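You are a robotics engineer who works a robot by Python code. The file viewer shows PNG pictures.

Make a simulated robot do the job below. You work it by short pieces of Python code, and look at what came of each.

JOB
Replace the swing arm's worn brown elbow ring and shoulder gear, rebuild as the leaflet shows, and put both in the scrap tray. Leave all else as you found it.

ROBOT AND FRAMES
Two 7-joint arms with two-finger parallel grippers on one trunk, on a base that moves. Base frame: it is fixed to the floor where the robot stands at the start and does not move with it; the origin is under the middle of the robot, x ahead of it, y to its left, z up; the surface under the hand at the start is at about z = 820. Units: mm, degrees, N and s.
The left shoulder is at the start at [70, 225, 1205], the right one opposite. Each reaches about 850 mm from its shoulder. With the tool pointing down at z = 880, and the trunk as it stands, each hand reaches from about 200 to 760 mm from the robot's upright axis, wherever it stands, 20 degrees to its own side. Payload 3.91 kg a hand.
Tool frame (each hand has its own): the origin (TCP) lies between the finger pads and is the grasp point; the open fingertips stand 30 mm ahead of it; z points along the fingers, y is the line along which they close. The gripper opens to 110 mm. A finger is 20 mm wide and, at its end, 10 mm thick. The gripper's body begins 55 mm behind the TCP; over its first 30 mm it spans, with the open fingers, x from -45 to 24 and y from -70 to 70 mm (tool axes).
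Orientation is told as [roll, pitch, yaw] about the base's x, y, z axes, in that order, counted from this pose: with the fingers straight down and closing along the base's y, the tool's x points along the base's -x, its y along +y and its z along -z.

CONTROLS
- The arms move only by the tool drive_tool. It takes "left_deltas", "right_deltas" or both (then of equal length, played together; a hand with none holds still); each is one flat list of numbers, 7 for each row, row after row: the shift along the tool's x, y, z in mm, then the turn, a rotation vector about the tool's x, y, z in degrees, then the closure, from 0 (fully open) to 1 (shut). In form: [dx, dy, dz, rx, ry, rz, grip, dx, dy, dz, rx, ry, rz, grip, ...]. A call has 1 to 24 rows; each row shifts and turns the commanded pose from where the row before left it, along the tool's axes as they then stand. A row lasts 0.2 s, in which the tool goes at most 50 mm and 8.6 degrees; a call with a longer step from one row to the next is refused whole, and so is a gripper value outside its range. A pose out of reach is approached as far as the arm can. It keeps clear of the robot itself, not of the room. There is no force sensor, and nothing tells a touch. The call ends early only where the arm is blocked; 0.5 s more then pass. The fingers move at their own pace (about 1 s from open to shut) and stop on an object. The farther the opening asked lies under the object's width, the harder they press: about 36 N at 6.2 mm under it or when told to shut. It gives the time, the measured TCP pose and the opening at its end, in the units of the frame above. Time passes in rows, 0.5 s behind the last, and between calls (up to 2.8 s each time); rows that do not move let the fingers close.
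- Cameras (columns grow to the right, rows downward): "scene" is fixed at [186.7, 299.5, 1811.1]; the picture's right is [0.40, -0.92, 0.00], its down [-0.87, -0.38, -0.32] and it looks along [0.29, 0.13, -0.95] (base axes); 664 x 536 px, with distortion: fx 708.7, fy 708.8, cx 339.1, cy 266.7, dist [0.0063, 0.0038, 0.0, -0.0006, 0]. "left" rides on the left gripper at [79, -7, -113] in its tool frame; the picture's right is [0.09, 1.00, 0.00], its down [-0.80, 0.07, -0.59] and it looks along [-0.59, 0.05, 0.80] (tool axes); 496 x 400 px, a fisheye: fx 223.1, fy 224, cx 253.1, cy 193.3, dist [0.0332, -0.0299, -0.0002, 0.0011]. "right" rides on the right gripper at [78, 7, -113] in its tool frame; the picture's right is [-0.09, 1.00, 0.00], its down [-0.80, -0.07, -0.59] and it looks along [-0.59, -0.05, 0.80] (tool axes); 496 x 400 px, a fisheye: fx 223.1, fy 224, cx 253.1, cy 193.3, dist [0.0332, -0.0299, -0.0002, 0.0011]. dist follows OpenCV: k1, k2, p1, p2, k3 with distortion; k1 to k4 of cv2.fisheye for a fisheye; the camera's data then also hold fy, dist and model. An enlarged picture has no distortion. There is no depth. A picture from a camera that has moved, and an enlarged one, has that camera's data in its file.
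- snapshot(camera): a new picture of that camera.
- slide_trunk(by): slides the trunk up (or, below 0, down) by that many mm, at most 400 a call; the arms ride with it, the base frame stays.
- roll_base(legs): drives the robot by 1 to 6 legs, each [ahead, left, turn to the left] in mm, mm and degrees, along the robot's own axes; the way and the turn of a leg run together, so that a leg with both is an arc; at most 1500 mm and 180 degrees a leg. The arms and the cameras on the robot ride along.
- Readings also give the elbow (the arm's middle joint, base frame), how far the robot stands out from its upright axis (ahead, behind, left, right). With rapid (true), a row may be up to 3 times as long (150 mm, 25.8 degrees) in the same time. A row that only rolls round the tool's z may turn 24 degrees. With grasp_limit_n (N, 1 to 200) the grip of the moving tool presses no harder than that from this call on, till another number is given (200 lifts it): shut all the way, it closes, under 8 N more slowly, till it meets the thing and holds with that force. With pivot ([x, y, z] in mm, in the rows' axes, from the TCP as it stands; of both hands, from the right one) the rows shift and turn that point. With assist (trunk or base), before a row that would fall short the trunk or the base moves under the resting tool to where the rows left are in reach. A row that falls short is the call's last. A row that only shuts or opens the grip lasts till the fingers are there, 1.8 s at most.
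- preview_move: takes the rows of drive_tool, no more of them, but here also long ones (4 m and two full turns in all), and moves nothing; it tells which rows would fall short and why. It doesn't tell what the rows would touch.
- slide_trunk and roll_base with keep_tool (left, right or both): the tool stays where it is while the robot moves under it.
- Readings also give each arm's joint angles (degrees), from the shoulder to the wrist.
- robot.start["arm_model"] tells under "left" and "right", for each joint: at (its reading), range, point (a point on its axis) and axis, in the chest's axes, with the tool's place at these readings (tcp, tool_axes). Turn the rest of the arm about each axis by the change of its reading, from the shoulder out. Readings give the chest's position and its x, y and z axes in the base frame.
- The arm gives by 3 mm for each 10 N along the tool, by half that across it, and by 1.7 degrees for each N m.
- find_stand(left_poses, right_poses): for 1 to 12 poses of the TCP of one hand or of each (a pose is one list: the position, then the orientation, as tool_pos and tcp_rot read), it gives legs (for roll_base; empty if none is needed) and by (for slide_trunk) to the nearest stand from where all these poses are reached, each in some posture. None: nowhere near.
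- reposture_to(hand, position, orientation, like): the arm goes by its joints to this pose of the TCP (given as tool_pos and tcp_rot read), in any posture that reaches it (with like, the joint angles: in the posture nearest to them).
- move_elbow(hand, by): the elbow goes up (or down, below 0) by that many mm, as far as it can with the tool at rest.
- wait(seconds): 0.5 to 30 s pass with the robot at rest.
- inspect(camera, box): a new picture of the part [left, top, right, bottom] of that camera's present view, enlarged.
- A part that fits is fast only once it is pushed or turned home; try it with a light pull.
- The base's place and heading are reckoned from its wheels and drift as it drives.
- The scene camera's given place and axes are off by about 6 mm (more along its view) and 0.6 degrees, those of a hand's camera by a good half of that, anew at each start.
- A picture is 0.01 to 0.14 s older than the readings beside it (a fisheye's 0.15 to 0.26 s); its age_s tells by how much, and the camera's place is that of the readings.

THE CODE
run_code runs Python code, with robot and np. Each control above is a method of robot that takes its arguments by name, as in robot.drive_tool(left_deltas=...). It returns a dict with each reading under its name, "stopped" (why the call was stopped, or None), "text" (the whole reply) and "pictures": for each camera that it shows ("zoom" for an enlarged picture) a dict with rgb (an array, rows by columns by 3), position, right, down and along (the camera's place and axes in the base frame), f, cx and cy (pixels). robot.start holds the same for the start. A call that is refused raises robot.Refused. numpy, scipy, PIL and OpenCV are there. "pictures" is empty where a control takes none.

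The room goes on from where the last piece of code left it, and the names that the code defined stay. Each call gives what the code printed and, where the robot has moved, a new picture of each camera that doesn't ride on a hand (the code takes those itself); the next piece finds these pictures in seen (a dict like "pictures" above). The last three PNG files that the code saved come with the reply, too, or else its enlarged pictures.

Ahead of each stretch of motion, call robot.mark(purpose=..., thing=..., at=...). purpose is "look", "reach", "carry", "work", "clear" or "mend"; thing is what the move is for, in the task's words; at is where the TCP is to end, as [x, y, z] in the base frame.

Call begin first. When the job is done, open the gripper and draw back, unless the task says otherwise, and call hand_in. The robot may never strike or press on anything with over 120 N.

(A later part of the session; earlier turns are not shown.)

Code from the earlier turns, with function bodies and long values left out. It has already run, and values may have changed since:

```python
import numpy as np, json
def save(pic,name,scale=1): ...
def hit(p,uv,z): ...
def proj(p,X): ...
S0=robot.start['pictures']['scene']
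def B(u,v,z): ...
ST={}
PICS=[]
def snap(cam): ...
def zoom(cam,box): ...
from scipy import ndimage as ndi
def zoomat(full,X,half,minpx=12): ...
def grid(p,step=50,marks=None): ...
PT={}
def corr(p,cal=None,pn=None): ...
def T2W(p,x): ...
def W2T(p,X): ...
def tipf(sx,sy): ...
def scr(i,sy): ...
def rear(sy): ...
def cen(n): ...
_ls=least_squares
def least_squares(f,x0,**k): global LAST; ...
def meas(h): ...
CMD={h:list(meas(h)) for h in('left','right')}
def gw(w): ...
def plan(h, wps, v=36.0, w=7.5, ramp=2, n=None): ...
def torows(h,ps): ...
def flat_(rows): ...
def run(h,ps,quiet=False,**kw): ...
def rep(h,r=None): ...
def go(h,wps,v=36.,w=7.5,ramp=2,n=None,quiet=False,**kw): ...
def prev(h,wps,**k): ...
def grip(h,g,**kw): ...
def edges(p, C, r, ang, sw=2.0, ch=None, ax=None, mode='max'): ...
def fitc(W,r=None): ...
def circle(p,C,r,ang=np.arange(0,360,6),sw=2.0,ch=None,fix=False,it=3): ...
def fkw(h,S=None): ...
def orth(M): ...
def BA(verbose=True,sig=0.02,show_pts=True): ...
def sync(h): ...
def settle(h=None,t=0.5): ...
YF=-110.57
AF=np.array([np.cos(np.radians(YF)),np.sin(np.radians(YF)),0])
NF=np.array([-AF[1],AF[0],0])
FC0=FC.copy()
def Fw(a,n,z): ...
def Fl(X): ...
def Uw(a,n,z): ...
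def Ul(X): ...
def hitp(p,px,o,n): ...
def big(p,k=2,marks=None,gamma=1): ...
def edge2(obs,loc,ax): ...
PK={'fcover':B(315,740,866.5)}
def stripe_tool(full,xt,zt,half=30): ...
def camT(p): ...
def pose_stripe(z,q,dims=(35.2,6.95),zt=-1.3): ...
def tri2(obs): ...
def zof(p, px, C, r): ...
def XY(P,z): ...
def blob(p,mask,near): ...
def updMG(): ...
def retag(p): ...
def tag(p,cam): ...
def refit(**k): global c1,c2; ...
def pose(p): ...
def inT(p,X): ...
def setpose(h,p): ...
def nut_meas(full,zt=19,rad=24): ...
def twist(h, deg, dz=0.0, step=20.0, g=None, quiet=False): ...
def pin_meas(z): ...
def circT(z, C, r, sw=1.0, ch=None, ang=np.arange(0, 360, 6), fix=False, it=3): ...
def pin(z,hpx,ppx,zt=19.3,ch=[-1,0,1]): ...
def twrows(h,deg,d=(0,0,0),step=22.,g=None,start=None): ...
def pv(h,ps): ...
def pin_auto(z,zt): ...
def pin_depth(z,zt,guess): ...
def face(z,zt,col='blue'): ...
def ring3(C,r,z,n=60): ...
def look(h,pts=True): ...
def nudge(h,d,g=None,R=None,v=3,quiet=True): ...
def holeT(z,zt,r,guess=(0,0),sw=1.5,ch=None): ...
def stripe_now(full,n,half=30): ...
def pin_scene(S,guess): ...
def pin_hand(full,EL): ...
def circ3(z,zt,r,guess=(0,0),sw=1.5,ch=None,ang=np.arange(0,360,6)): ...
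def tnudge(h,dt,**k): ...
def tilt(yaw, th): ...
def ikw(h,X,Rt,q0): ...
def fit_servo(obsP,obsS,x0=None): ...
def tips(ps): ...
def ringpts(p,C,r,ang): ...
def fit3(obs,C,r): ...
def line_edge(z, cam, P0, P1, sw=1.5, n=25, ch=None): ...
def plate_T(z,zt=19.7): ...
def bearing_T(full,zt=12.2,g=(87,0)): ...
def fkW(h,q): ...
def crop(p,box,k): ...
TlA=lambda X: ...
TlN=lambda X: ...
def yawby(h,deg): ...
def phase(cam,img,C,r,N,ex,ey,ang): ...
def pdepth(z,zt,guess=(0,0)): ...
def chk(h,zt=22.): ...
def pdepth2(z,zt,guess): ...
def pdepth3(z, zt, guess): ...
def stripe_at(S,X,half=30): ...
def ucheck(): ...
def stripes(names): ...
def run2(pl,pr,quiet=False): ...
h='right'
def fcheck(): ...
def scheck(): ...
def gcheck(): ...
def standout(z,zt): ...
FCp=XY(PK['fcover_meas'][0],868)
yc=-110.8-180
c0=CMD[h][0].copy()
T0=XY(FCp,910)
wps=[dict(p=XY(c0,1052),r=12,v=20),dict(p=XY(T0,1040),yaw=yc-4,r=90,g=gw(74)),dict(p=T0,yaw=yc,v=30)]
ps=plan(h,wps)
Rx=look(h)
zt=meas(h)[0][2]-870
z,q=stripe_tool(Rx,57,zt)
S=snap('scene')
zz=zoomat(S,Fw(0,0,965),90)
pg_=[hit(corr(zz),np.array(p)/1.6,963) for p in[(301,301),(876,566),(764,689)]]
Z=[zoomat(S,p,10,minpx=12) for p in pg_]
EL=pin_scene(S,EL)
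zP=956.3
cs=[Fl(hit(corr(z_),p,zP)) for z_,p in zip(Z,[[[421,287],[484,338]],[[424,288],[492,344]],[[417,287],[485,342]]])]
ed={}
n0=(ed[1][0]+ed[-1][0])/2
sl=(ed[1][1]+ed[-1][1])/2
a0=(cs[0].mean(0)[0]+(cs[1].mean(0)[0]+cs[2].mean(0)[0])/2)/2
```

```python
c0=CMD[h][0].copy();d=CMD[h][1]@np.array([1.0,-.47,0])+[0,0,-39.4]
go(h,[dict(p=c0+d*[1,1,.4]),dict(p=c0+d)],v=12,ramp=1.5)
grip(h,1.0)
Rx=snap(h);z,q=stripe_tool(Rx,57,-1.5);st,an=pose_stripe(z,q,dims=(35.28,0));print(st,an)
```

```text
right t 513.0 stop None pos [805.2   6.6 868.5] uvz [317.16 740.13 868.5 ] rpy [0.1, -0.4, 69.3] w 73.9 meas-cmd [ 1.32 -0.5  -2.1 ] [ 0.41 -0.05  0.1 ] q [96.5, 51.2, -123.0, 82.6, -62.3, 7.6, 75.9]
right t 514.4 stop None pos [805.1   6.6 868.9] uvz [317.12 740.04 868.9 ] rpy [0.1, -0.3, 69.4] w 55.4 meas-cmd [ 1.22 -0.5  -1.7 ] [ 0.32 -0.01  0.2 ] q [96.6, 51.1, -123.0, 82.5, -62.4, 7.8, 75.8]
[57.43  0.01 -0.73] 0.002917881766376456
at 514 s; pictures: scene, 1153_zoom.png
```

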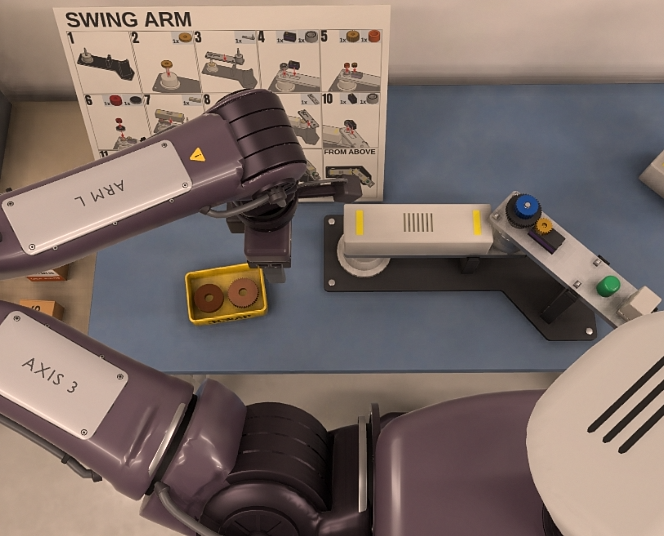

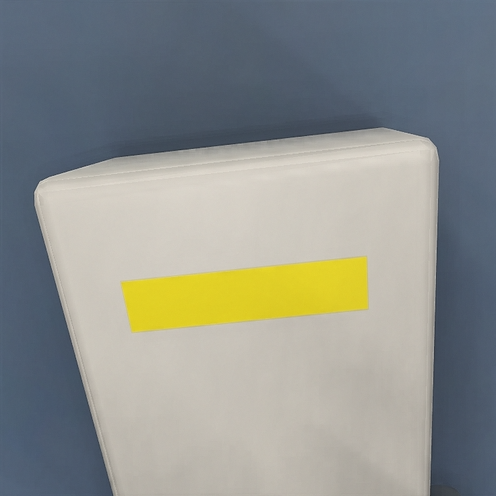

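```python
a0=-0.1;FS=Fw(a0,n0,1005.5);ysf=YF+np.degrees(sl)-180
TGT={'y3':Fw(a0-57.35,n0-57.35*sl,1006.2),'y4':Fw(a0+57.35,n0+57.35*sl,1006.2)}
robot.mark(purpose='carry',thing='forearm cover',at=list(map(float,FS)))
c0=CMD[h][0].copy();T0=XY(FS,1041)-np.array([0,0,-.5])
wps=[dict(p=XY(c0,895),v=20),dict(p=XY(c0,1074),r=85),dict(p=XY(T0,1074),yaw=ysf-.1,r=12),dict(p=T0,v=14)]
ps=plan(h,wps);print([tuple(np.round(Fl(p[0])).astype(int).tolist()) for p in ps])
prev(h,wps);go(h,wps)
def fccheck():
    Rx=look(h);S=snap('scene')
    z,q=stripe_tool(Rx,57,-1);st,an=pose_stripe(z,q,dims=(35.28,0));print('stripe in tool',st,round(an,2))
    ztop=meas(h)[0][2]-st[2]
    for n in('y3','y4'):
        r_=stripe_at(S,XY(TGT[n],ztop));print(n,None if r_ is None else (Fl(r_[0])-Fl(TGT[n])),None if r_ is None else np.sort(np.linalg.norm(r_[1]-np.roll(r_[1],1,0),axis=1)))
    print('by hand',Fl(T2W(Rx,st))-Fl(TGT['y4']),'yaw',meas(h)[1][:2,0])
    save(big(Rx,2),'a.png');save(big(zoomat(S,Fw(0,0,1000),110),1.5),'b.png');return Rx,S
Rx,S=fccheck()
```

```text
[(103, 270, 875), (103, 270, 890), (103, 270, 921), (103, 270, 957), (103, 270, 992), (101, 265, 1027), (95, 247, 1056), (84, 218, 1071), (71, 186, 1074), (58, 153, 1074), (46, 120, 1074), (33, 87, 1074), (21, 54, 1074), (8, 21, 1074), (0, 1, 1069), (0, 0, 1055), (0, 0, 1045), (0, 0, 1042)]
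18 rows: every row is in reach
right t 518.9 stop None pos [ 586.5  199.2 1040.9] uvz [  52.97  617.13 1040.9 ] rpy [0.0, 0.0, 69.8] w 55.4 meas-cmd [-0.38  0.06 -0.6 ] [ 0.    0.   -0.04] q [123.7, 29.2, -115.5, 121.0, -68.1, 20.6, 132.6]
right t 519.4 stop None pos [ 586.5  199.1 1040.9] uvz [  53.07  617.09 1040.9 ] rpy [0.0, 0.0, 69.8] w 55.4 meas-cmd [-0.38 -0.04 -0.6 ] [ 0.    0.   -0.04] q [123.7, 29.2, -115.5, 121.0, -68.1, 20.6, 132.6]
stripe in tool [57.39  0.01 -0.78] 0.0
y3 [ 0.81 -0.12 35.48] [ 6.88  6.89 35.2  35.2 ]
y4 [ 0.56 -0.15 35.48] [ 6.88  6.9  35.21 35.24]
by hand [ 0.05 -0.05 35.34] yaw [-0.35 -0.94]
at 519 s; pictures: scene, a.png, b.png
```

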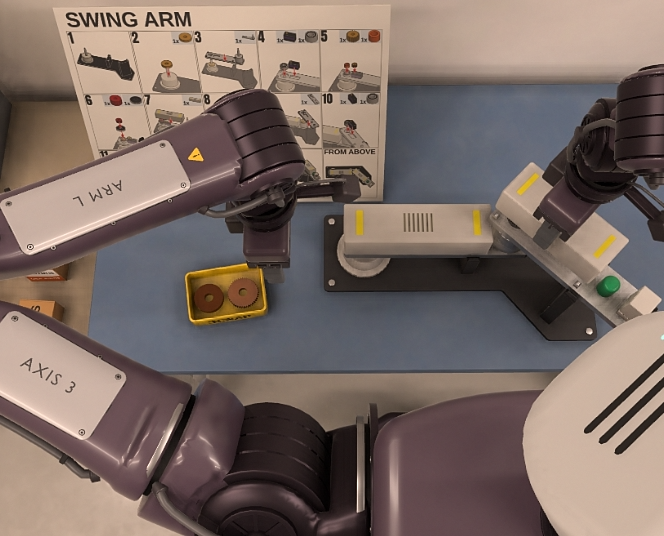

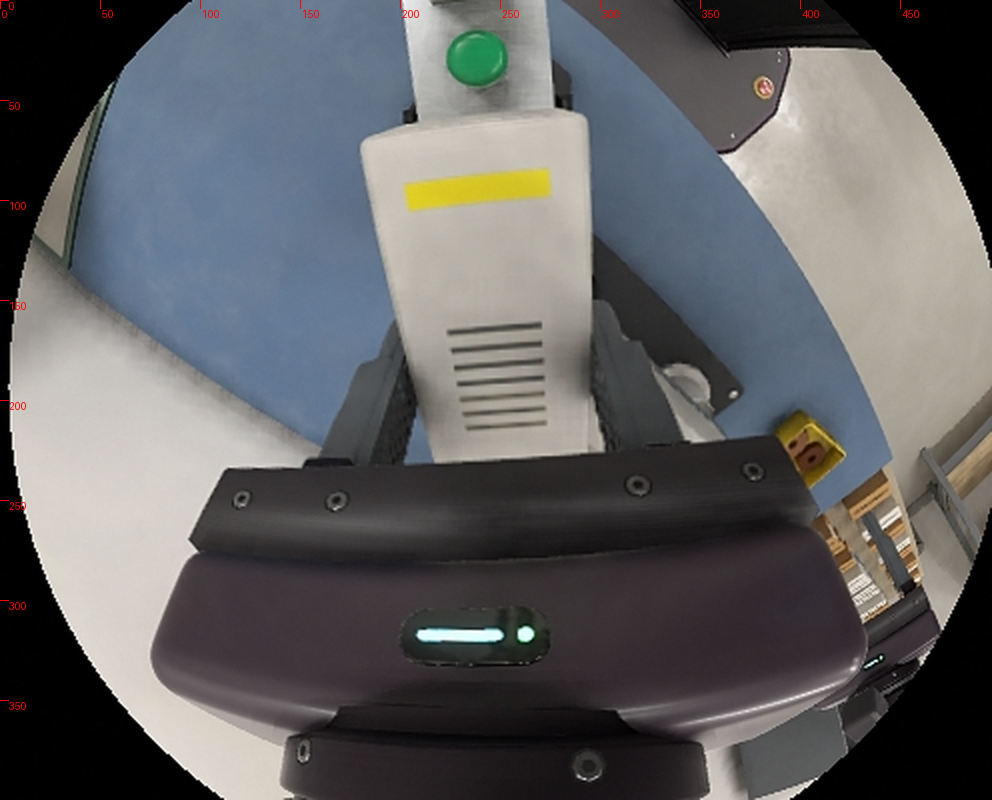

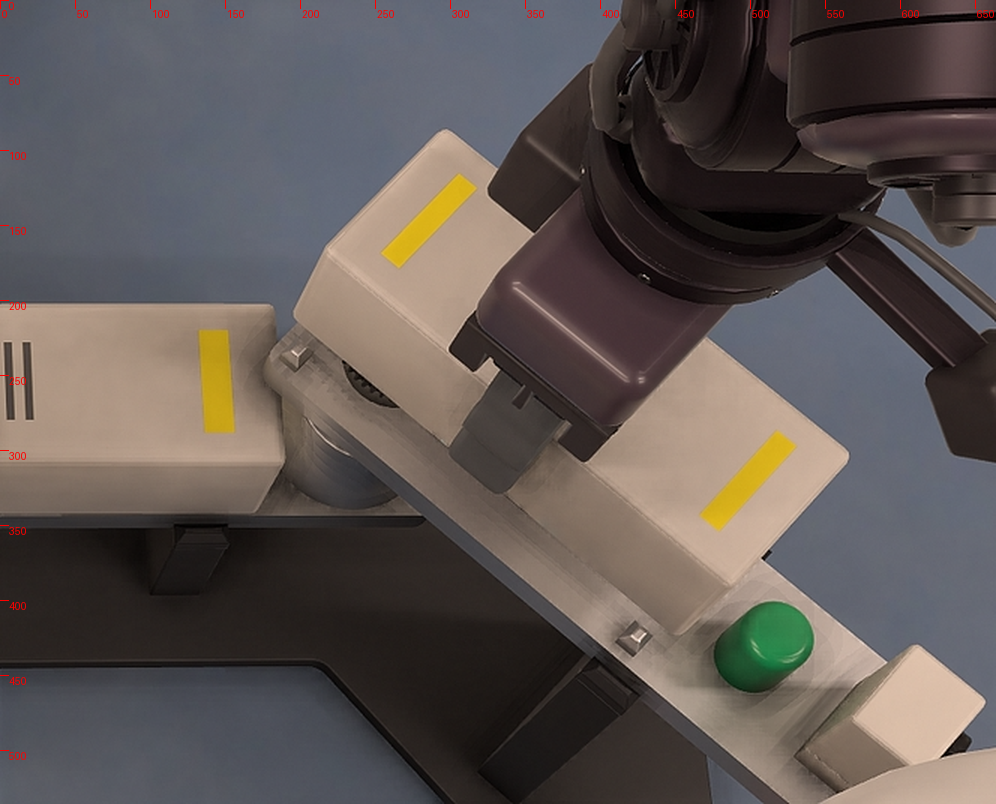

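```python
c0=CMD[h][0].copy();d=-.5*AF+.1*NF
go(h,[dict(p=c0+d+[0,0,-4]),dict(p=c0+d+[0,0,-26])],v=7,ramp=1.5)
Rx,S=fccheck()
```

```text
right t 520.9 stop None pos [ 585.2  197.5 1013.6] uvz [  54.01  615.26 1013.6 ] rpy [-0.1, 0.0, 69.8] w 55.4 meas-cmd [-1.95 -2.07 -1.9 ] [-0.03 -0.09 -0.04] q [121.1, 28.2, -118.1, 120.9, -65.5, 16.8, 133.0]
right t 521.4 stop None pos [ 585.2  197.5 1013.8] uvz [  54.01  615.26 1013.8 ] rpy [0.0, 0.0, 69.8] w 55.4 meas-cmd [-1.95 -2.07 -1.7 ] [ 0.    0.   -0.04] q [121.1, 28.2, -118.1, 120.9, -65.5, 16.9, 133.0]
stripe in tool [57.39  0.01 -0.78] -0.0
y3 [ 1.18 -0.02  8.38] [ 6.9   6.91 35.26 35.28]
y4 [ 1.03 -0.1   8.38] [ 6.89  6.91 35.26 35.28]
by hand [ 1.88 -0.42  8.38] yaw [-0.35 -0.94]
at 521 s; pictures: scene, a.png, b.png
```

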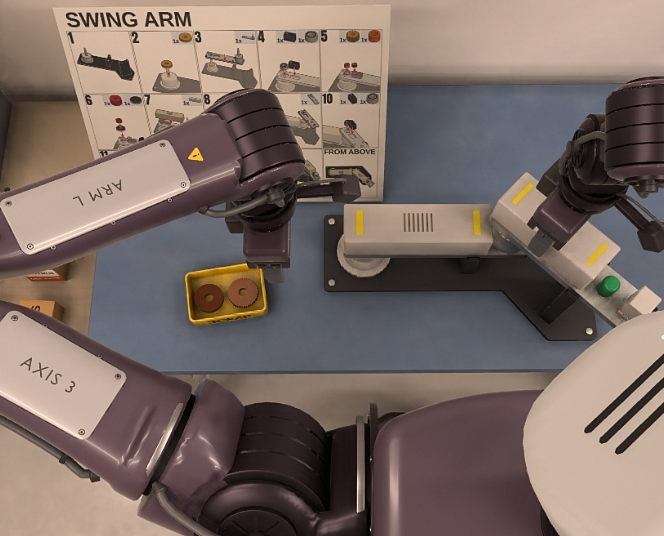

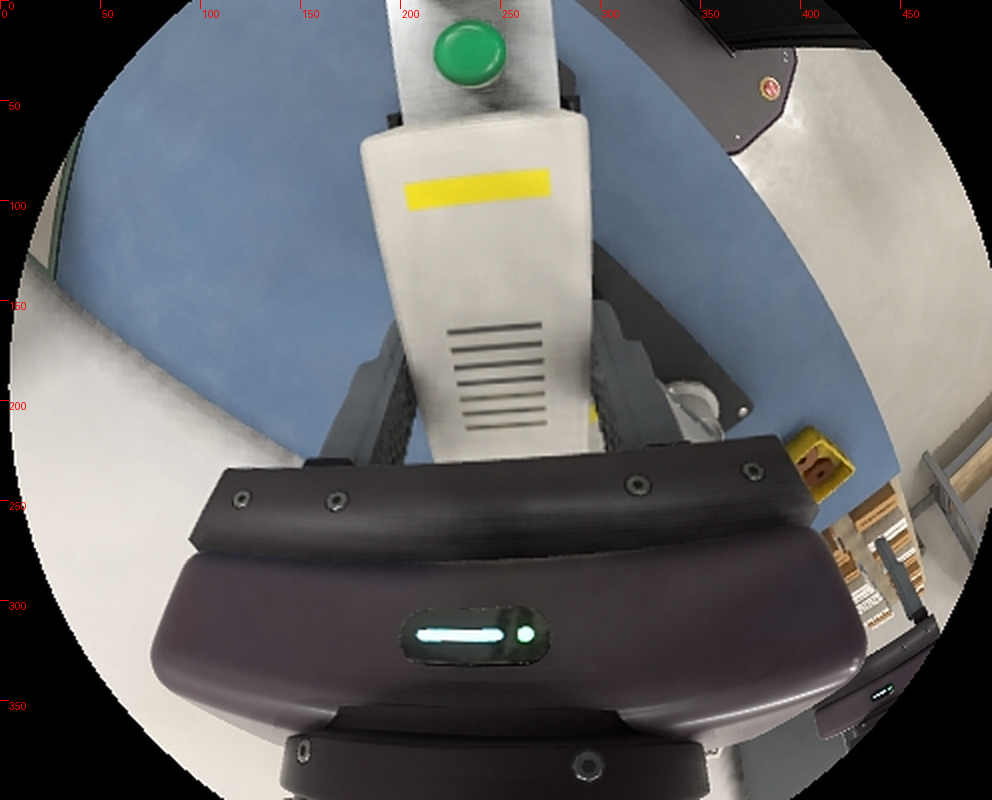

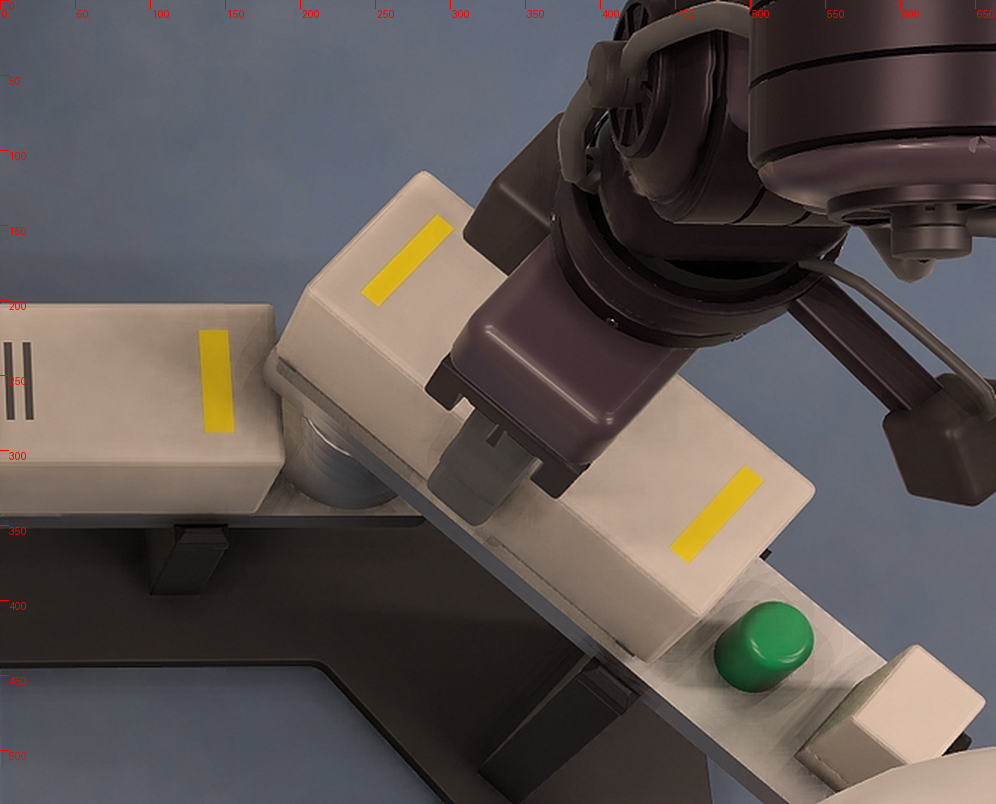

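```python
robot.mark(purpose='work',thing='forearm cover',at=list(map(float,FS)))
c0=CMD[h][0].copy();d=-1.1*AF
go(h,[dict(p=c0+d+[0,0,-1.5]),dict(p=c0+d+[0,0,-12.5])],v=2.3,ramp=1)
Rx,S=fccheck()
def fstripes():
    S=snap('scene');return [(Fl(stripe_at(S,TGT[n])[0])-Fl(TGT[n]))[:2] for n in('y3','y4')]
print(fstripes())
```

```text
right t 523.0 stop None pos [ 588.2  200.  1005.4] uvz [  52.92  619.01 1005.4 ] rpy [0.1, -0.1, 69.7] w 55.4 meas-cmd [ 0.67 -0.6   2.4 ] [ 0.13  0.06 -0.14] q [119.7, 27.9, -118.6, 120.1, -65.0, 15.7, 132.5]
right t 523.5 stop None pos [ 588.2  200.  1005.4] uvz [  52.92  619.01 1005.4 ] rpy [0.1, -0.1, 69.7] w 55.4 meas-cmd [ 0.67 -0.6   2.4 ] [ 0.13  0.06 -0.14] q [119.7, 27.9, -118.6, 120.0, -65.0, 15.7, 132.5]
stripe in tool [57.39  0.01 -0.78] 0.0
y3 [-0.42  0.38 -0.02] [ 6.9   6.91 35.24 35.25]
y4 [-0.46  0.27 -0.02] [ 6.9   6.91 35.25 35.28]
by hand [-0.62  0.45  0.13] yaw [-0.35 -0.94]
[array([-0.42,  0.37]), array([-0.46,  0.26])]
at 524 s; pictures: scene, a.png, b.png
```

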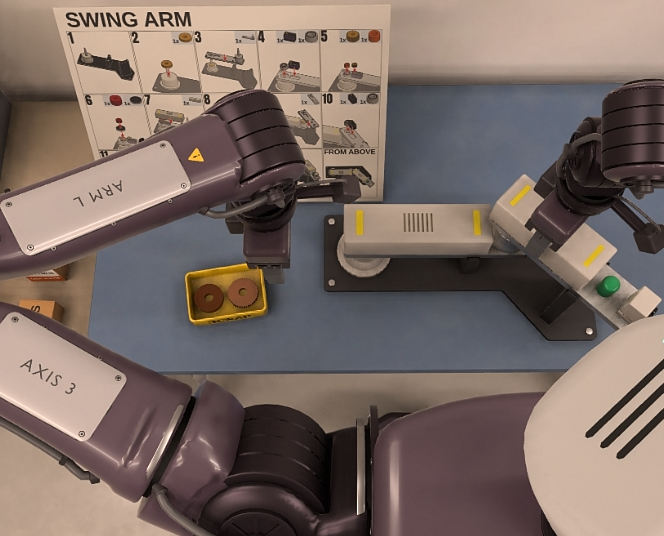

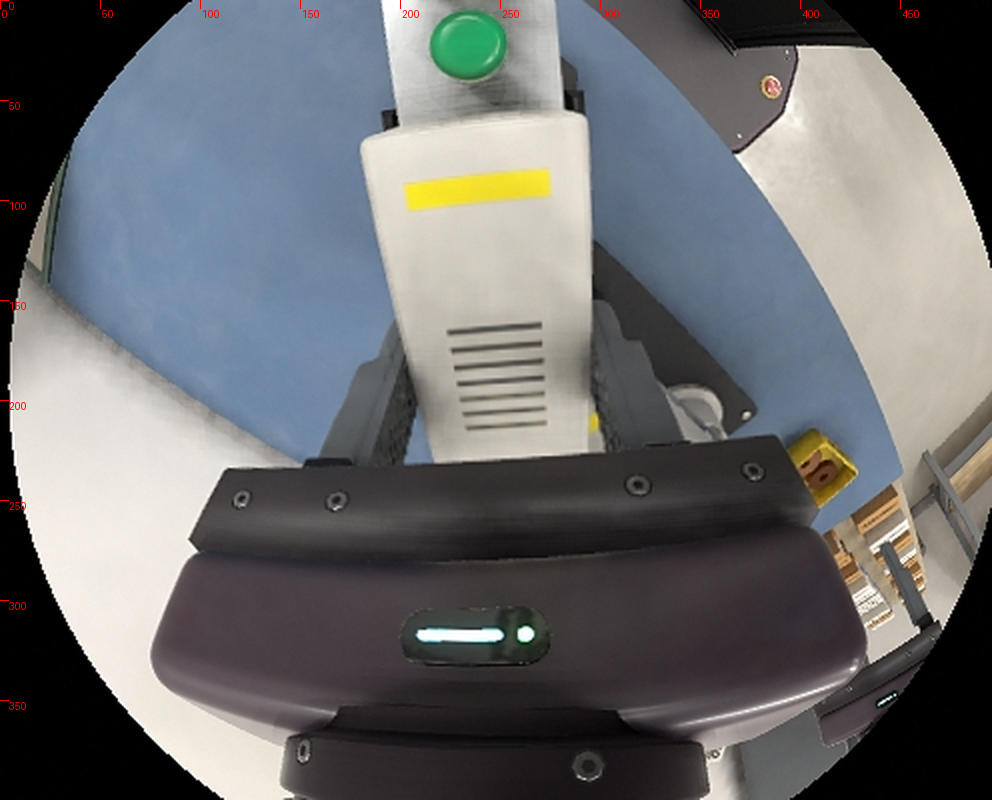

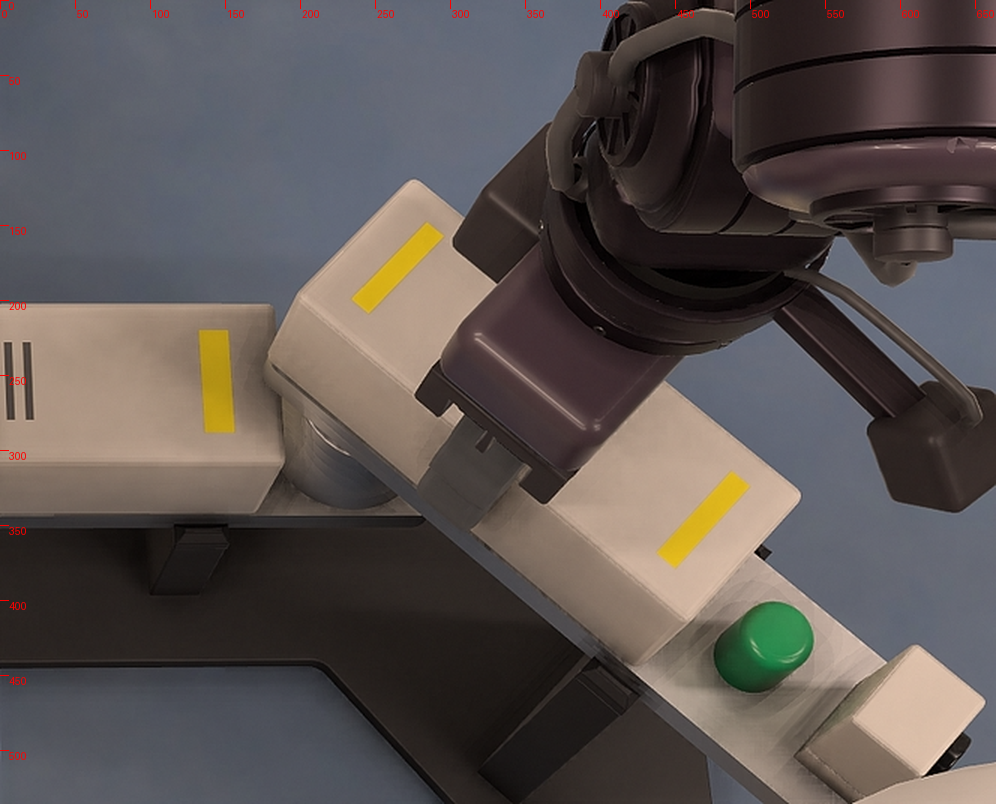

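```python
nudge(h,[0,0,-3.5],v=1.8,quiet=False);print(fstripes())
nudge(h,[0,0,9.5],v=2.5,quiet=False);settle(h);print(fstripes())
```

```text
right t 524.3 stop None pos [ 588.2  200.  1005.3] uvz [  52.92  619.01 1005.3 ] rpy [0.1, -0.1, 69.7] w 55.4 meas-cmd [ 0.67 -0.6   5.8 ] [ 0.13  0.06 -0.14] q [119.6, 27.8, -118.6, 119.8, -65.0, 15.7, 132.3]
[array([-0.42,  0.36]), array([-0.47,  0.25])]
right t 525.5 stop None pos [ 588.2  200.  1005.4] uvz [  52.92  619.01 1005.4 ] rpy [0.1, -0.1, 69.7] w 55.4 meas-cmd [ 0.67 -0.6  -3.6 ] [ 0.13  0.06 -0.14] q [119.7, 28.1, -118.3, 120.4, -65.2, 15.6, 132.6]
right t 526.0 stop None pos [ 588.3  199.8 1005.4] uvz [  53.15  619.02 1005.4 ] rpy [0.1, -0.1, 69.7] w 55.4 meas-cmd [ 0.77 -0.8  -3.6 ] [ 0.13  0.06 -0.14] q [119.7, 28.1, -118.3, 120.4, -65.2, 15.5, 132.7]
[array([-0.34,  0.62]), array([-0.37,  0.42])]
at 526 s; pictures: scene, 1189_zoom.png, 1193_zoom.png, 1194_zoom.png
```

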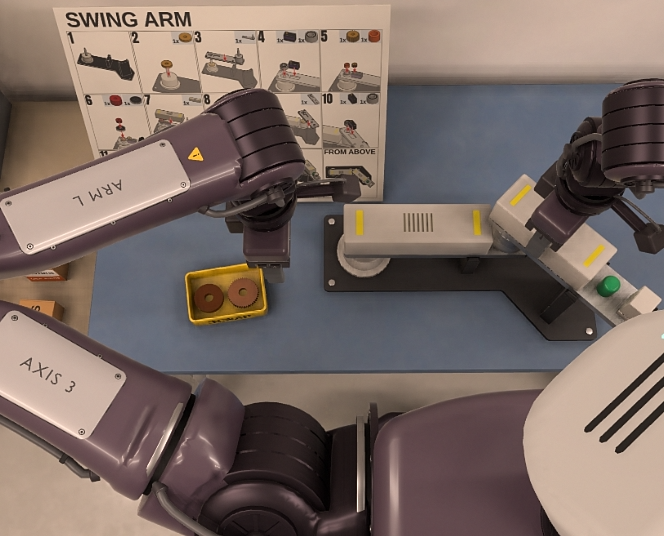

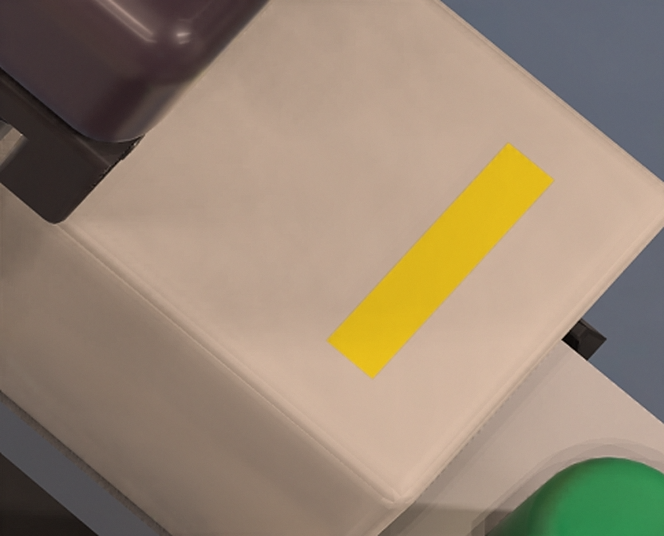

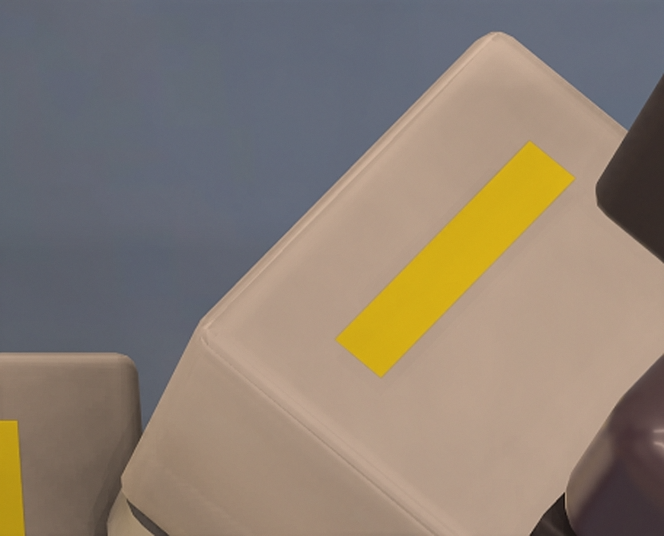

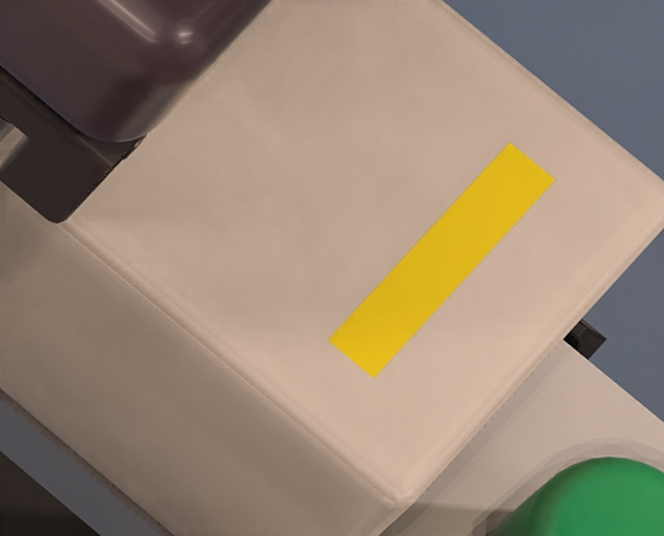

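```python
robot.mark(purpose='clear',thing='forearm cover',at=list(map(float,B(290,680,1090))))
nudge(h,[0,0,-3.2],v=2)
grip(h,gw(74))
c0=CMD[h][0].copy()
go(h,[dict(p=XY(c0,1078),r=22,v=22),dict(p=B(290,680,1090),g=gw(90))])
Rx=look(h);S=snap('scene');Lx=snap('left')
print(fstripes(),stripes(['y1','y2']))
save(big(S,2),'a.png')
first=[p for p in PICS if p['cam']=='scene' and p['rgb'].shape[:2]==(536,664)][0];print(first['t'])
z1=zoom('scene',[300,150,664,400]);z2=zoom('scene',[170,240,290,340])
save({'rgb':np.hstack([big(z1,1.5)['rgb'],big(z2,1.5)['rgb']])} if z1['rgb'].shape[0]==z2['rgb'].shape[0] else z1,'b.png')
save({'rgb':np.hstack([big(S0,1.4)['rgb'],big(S,1.4)['rgb']])},'c.png')
```

```text
right t 527.7 stop None pos [ 585.9  199.6 1003.9] uvz [  52.37  616.75 1003.9 ] rpy [0.1, 0.0, 69.7] w 73.4 meas-cmd [-1.63 -1.   -1.9 ] [ 0.03  0.09 -0.14] q [119.4, 28.0, -118.5, 120.3, -65.1, 15.3, 132.5]
right t 531.0 stop None pos [ 740.     6.7 1085. ] uvz [ 290.9   680.46 1085.  ] rpy [0.1, -0.4, 69.9] w 89.7 meas-cmd [ 0.78 -0.64 -5.  ] [ 0.41 -0.04  0.06] q [138.9, 56.6, -134.3, 106.4, -81.7, 23.3, 84.9]
right t 531.5 stop None pos [ 740.     6.7 1084.9] uvz [ 290.9   680.46 1084.9 ] rpy [0.1, -0.4, 69.9] w 89.7 meas-cmd [ 0.78 -0.64 -5.1 ] [ 0.41 -0.04  0.06] q [138.9, 56.6, -134.2, 106.4, -81.6, 23.3, 84.9]
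[array([-0.36,  0.64]), array([-0.39,  0.47])] [array([-0.1 ,  0.68]), array([-0.23, -0.54])]
3.6
at 532 s; pictures: scene, a.png, b.png, c.png
```

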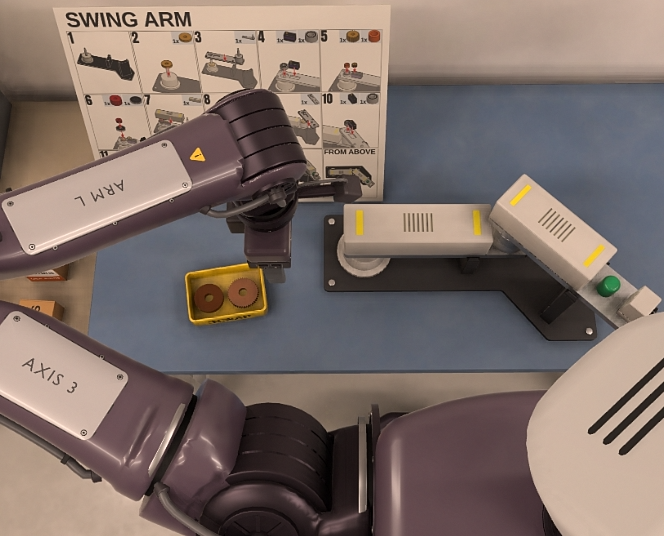

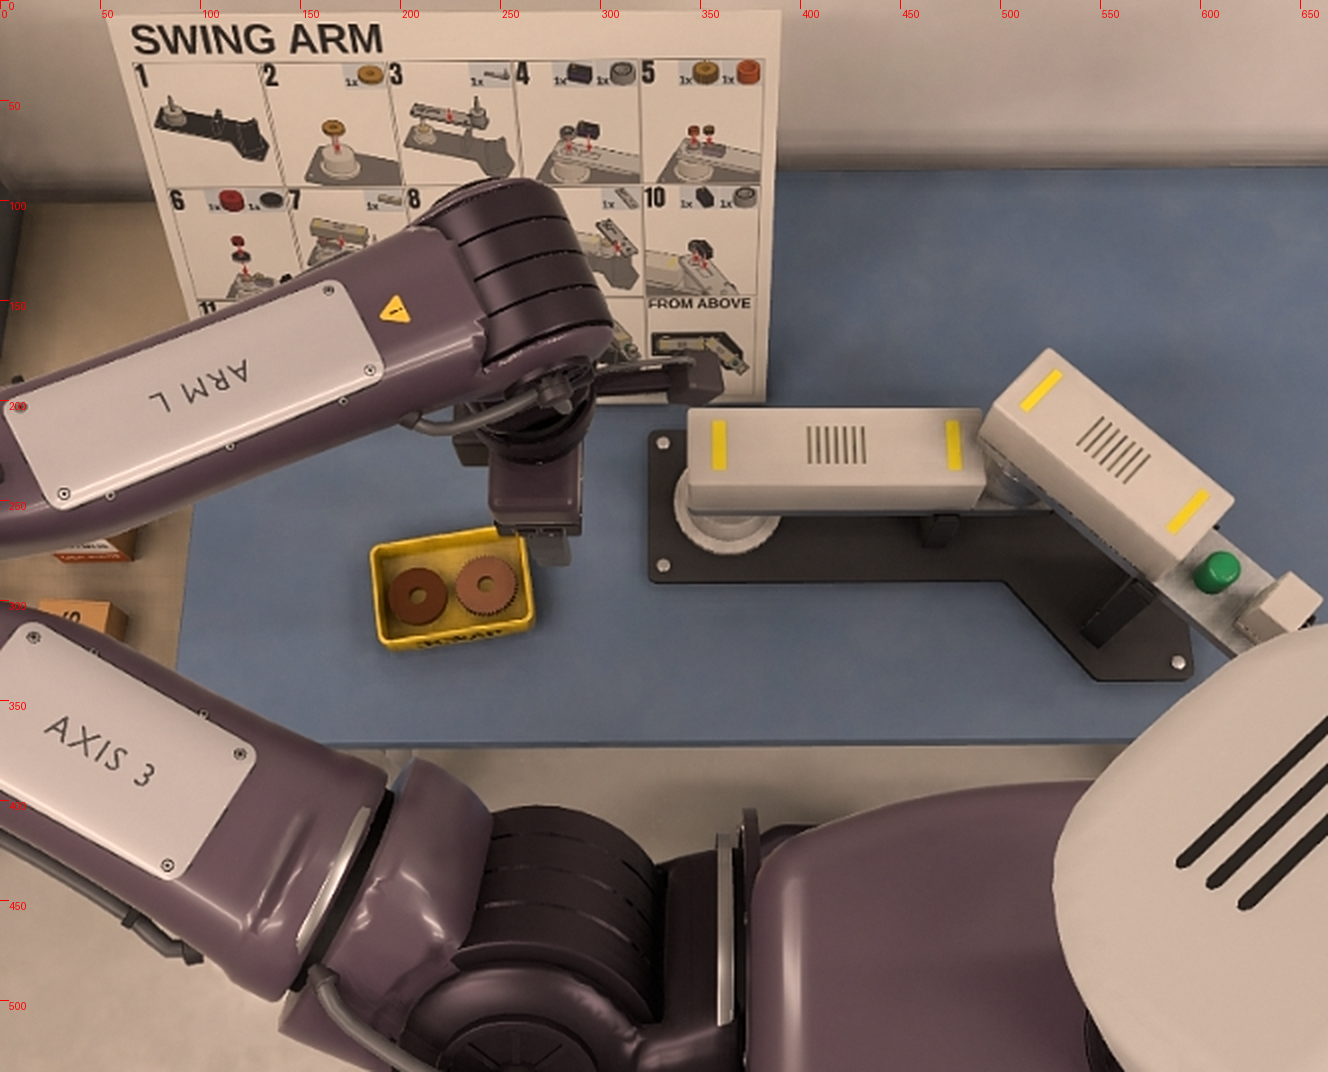

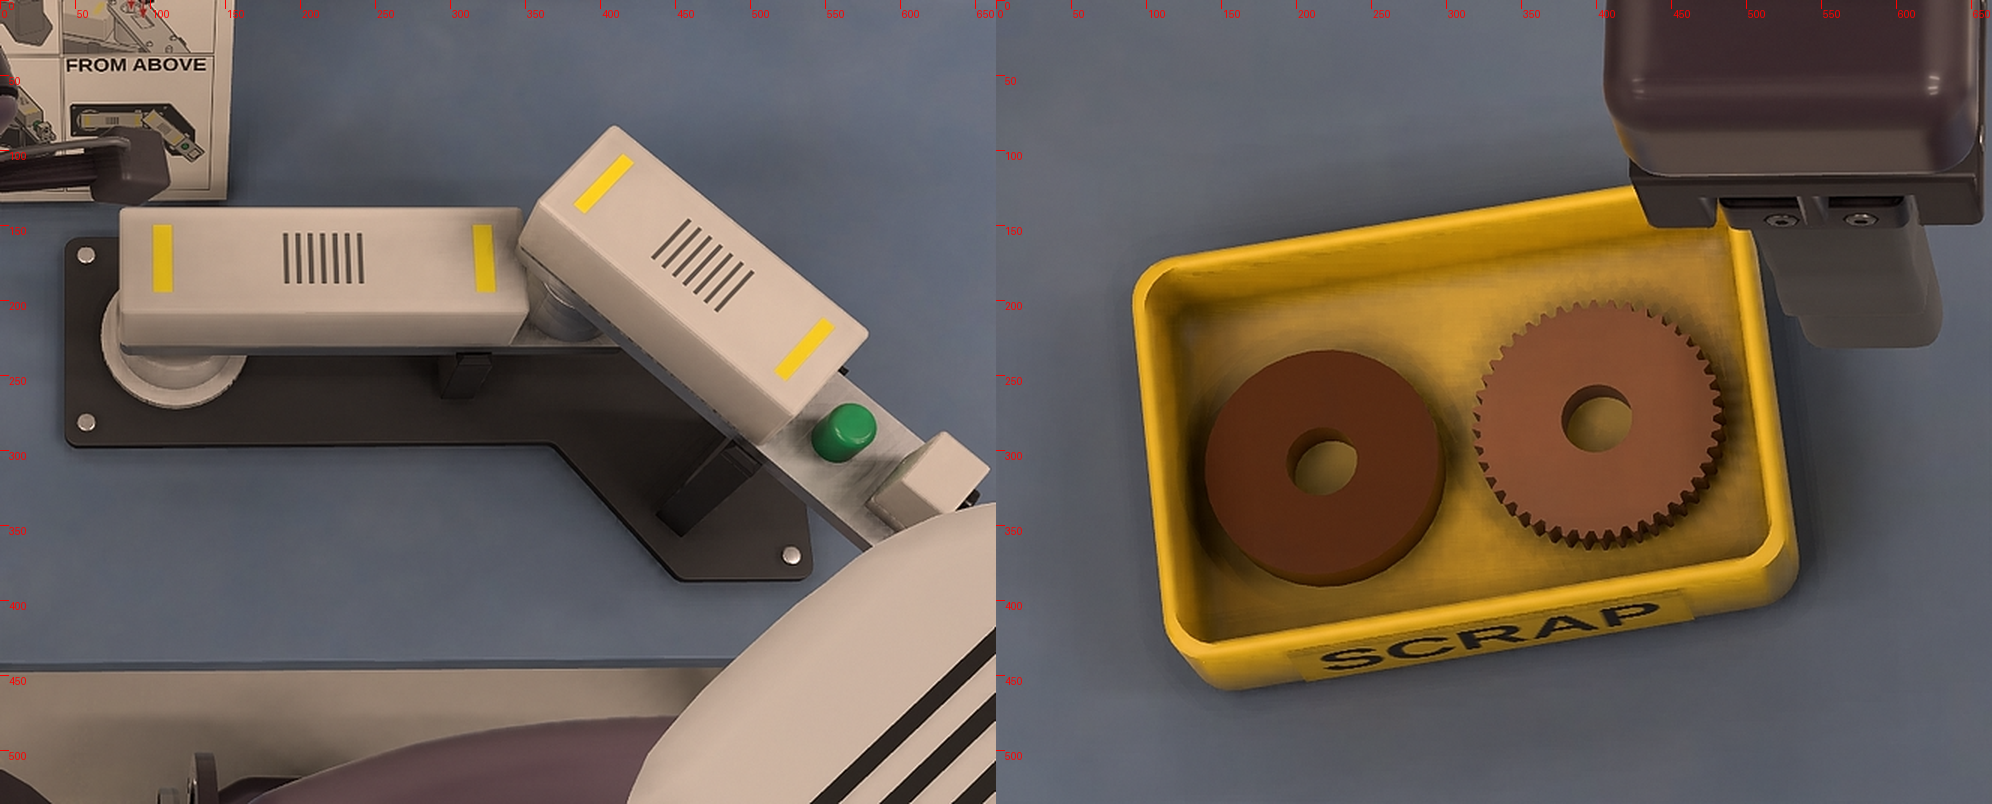

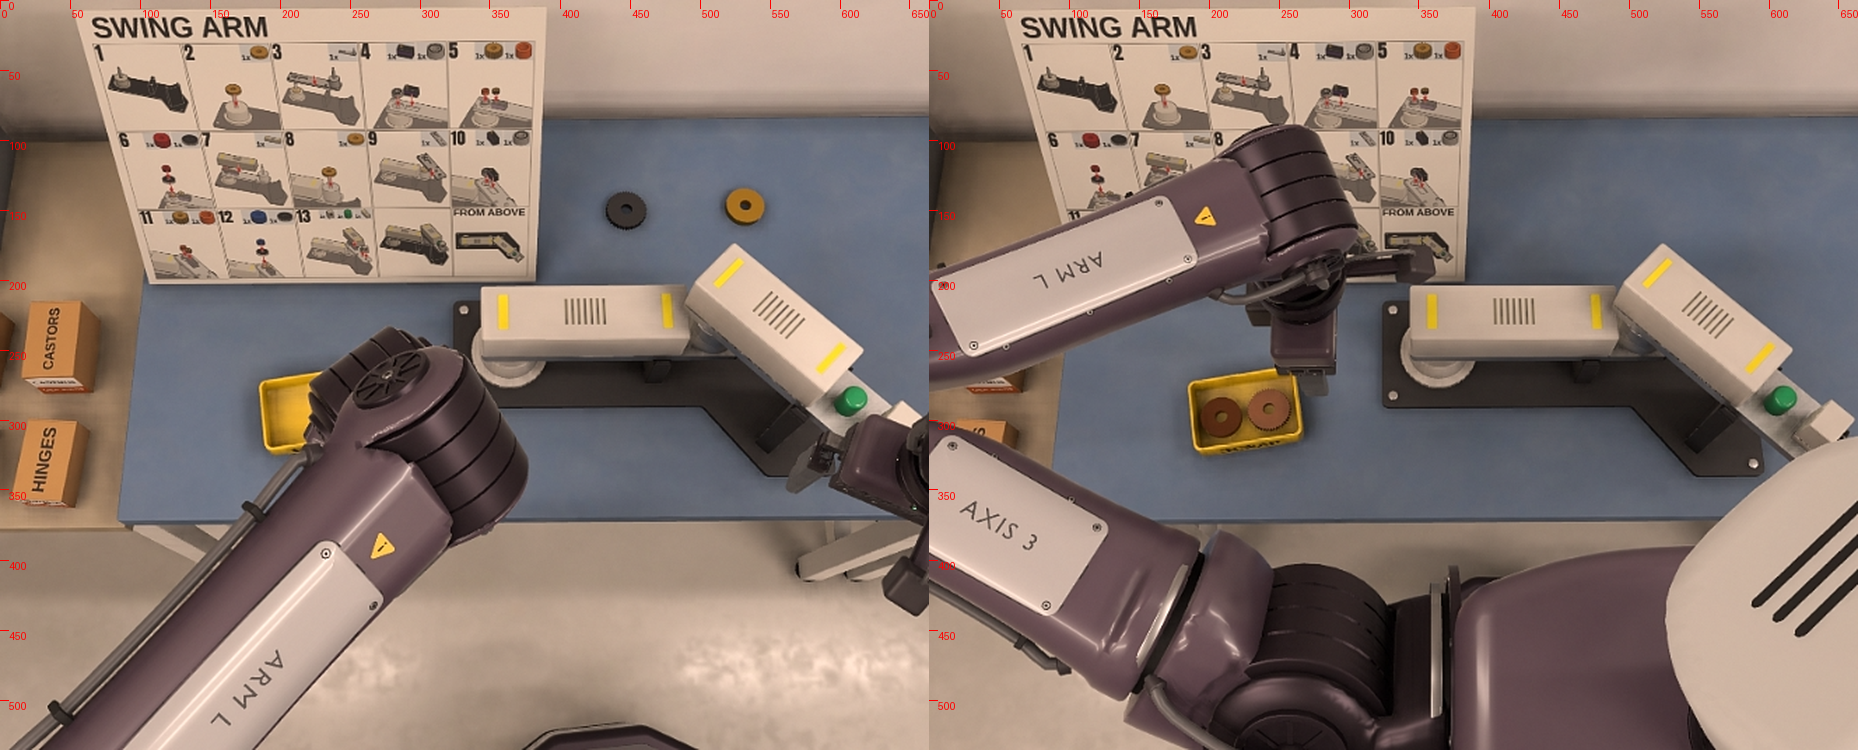

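```python
za_=zoomat(S,Fw(0,-28,960),75);zb_=zoomat(Rx,Fw(40,0,960),130);zc_=zoomat(Lx,Uw(0,0,915),110)
save(big(za_,1.6,None,.8),'a.png');save({'rgb':np.hstack([big(zb_,1.9,None,.8)['rgb'],big(zc_,1.9,None,.8)['rgb']])},'b.png')
print(ST['left_grip_width'],ST['right_grip_width'])
```

```text
71.5 89.7
at 532 s; pictures: a.png, b.png
```

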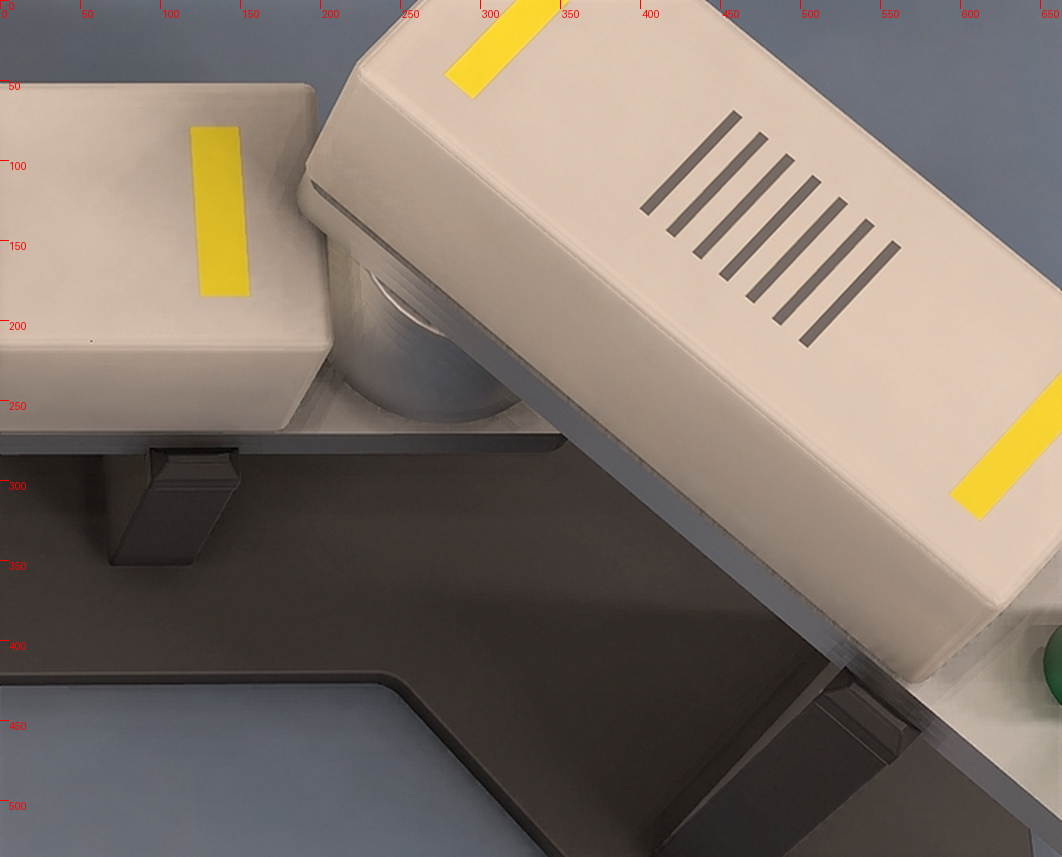

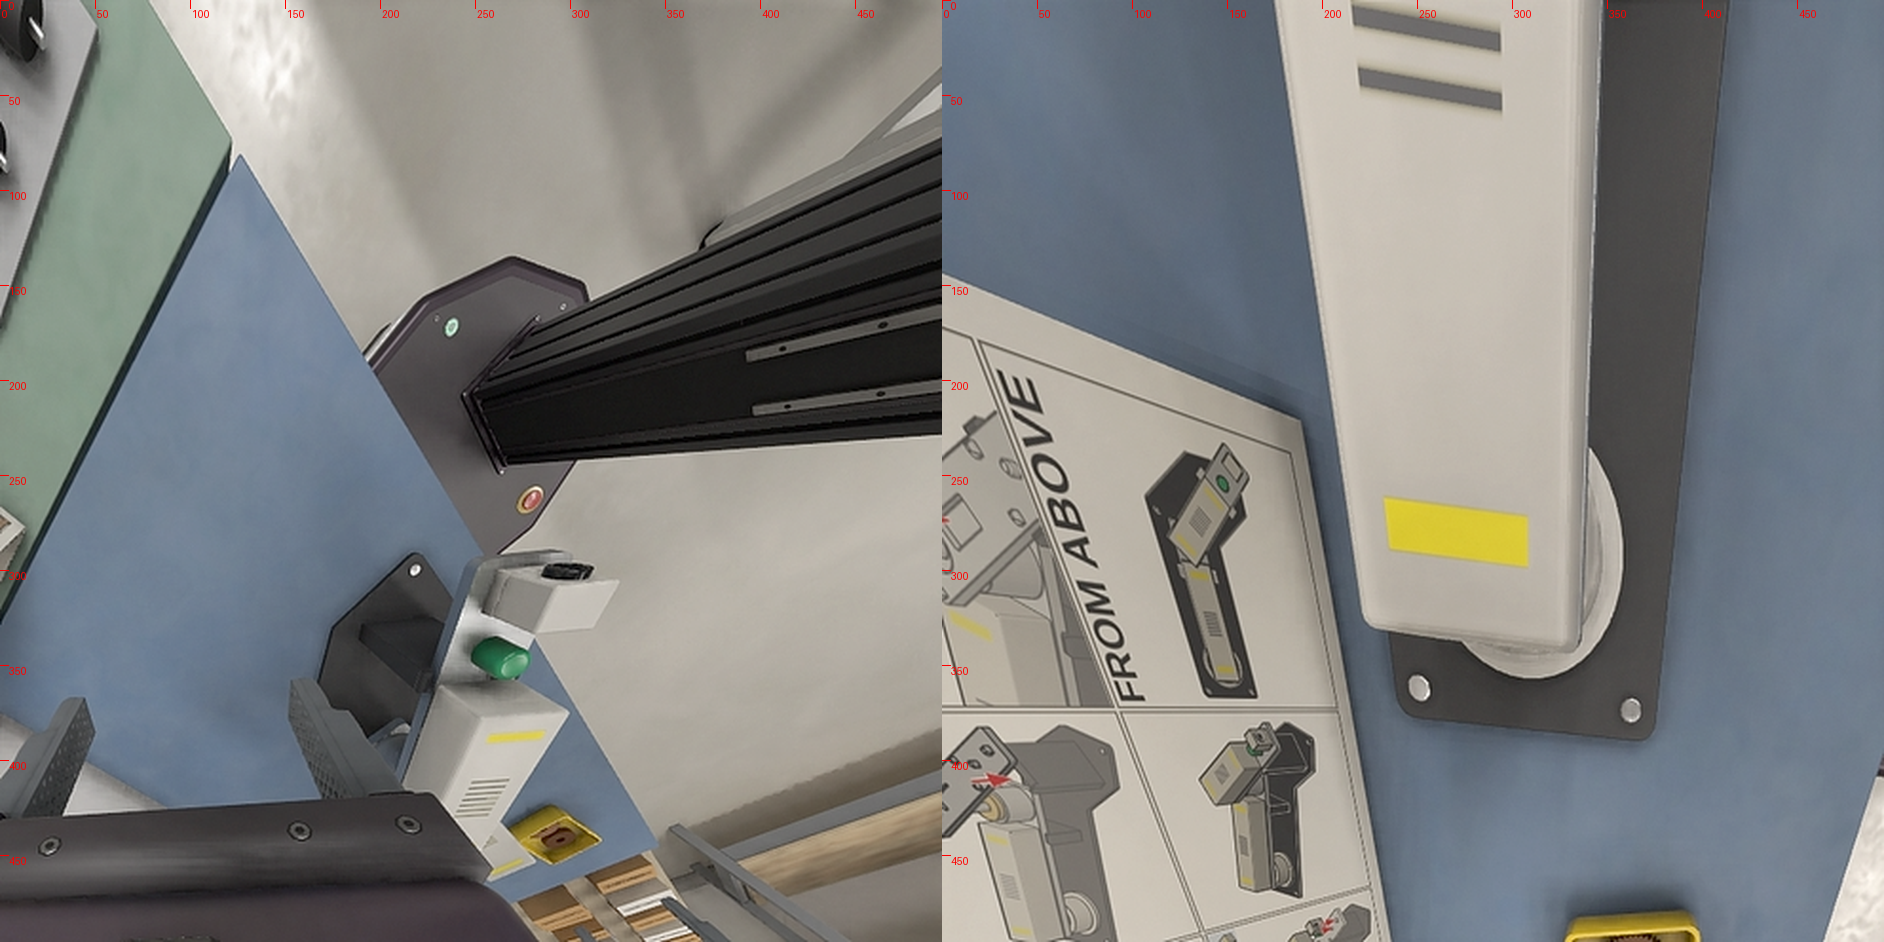

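```python
olds=[(i,p) for i,p in enumerate(PICS) if p['cam']=='scene' and p['t']<13]
X0=Fw(-20,-28,956.2);sel=[]
for i,p in olds:
    px=proj(corr(p),[Fw(-60,-28,956.2),Fw(-50,-28,956.2),Fw(40,-28,956.2)]);H_,W_=p['rgb'].shape[:2]
    if (px[:2]>0).all() and px[0,0]<W_ and px[0,1]<H_: sel.append((i,p['t'],round(np.linalg.norm(px[1]-px[0])/10,1)))
print(sel)
def rect(p,n_,a_=np.arange(-80,80,.1),z_=np.arange(970,938,-.1)):
    A_,Z_=np.meshgrid(a_,z_);P=FC0*[1,1,0]+A_[...,None]*AF+(n_(A_))[...,None]*NF+Z_[...,None]*np.array([0,0,1.])
    px=proj(corr(p),P.reshape(-1,3));return np.stack([ndi.map_coordinates(p['rgb'][...,j].astype(float),[px[:,1],px[:,0]],order=1) for j in range(3)],1).reshape(A_.shape+(3,))
best=sorted(sel,key=lambda s:-s[2])[:3]
ims=[rect(PICS[i],lambda A:0*A-28+.2) for i,_,_ in best]+[rect(za_,lambda A:-28+n0+sl*A)]
save({'rgb':255*(np.vstack(ims)/255)**.7},'a.png')
```

```text
[(2, 3.6, np.float64(0.8)), (4, 3.6, np.float64(7.5)), (5, 3.6, np.float64(7.1)), (54, 8.5, np.float64(0.8)), (70, 9.0, np.float64(0.8)), (86, 9.0, np.float64(3.8))]
at 532 s; pictures: a.png
```

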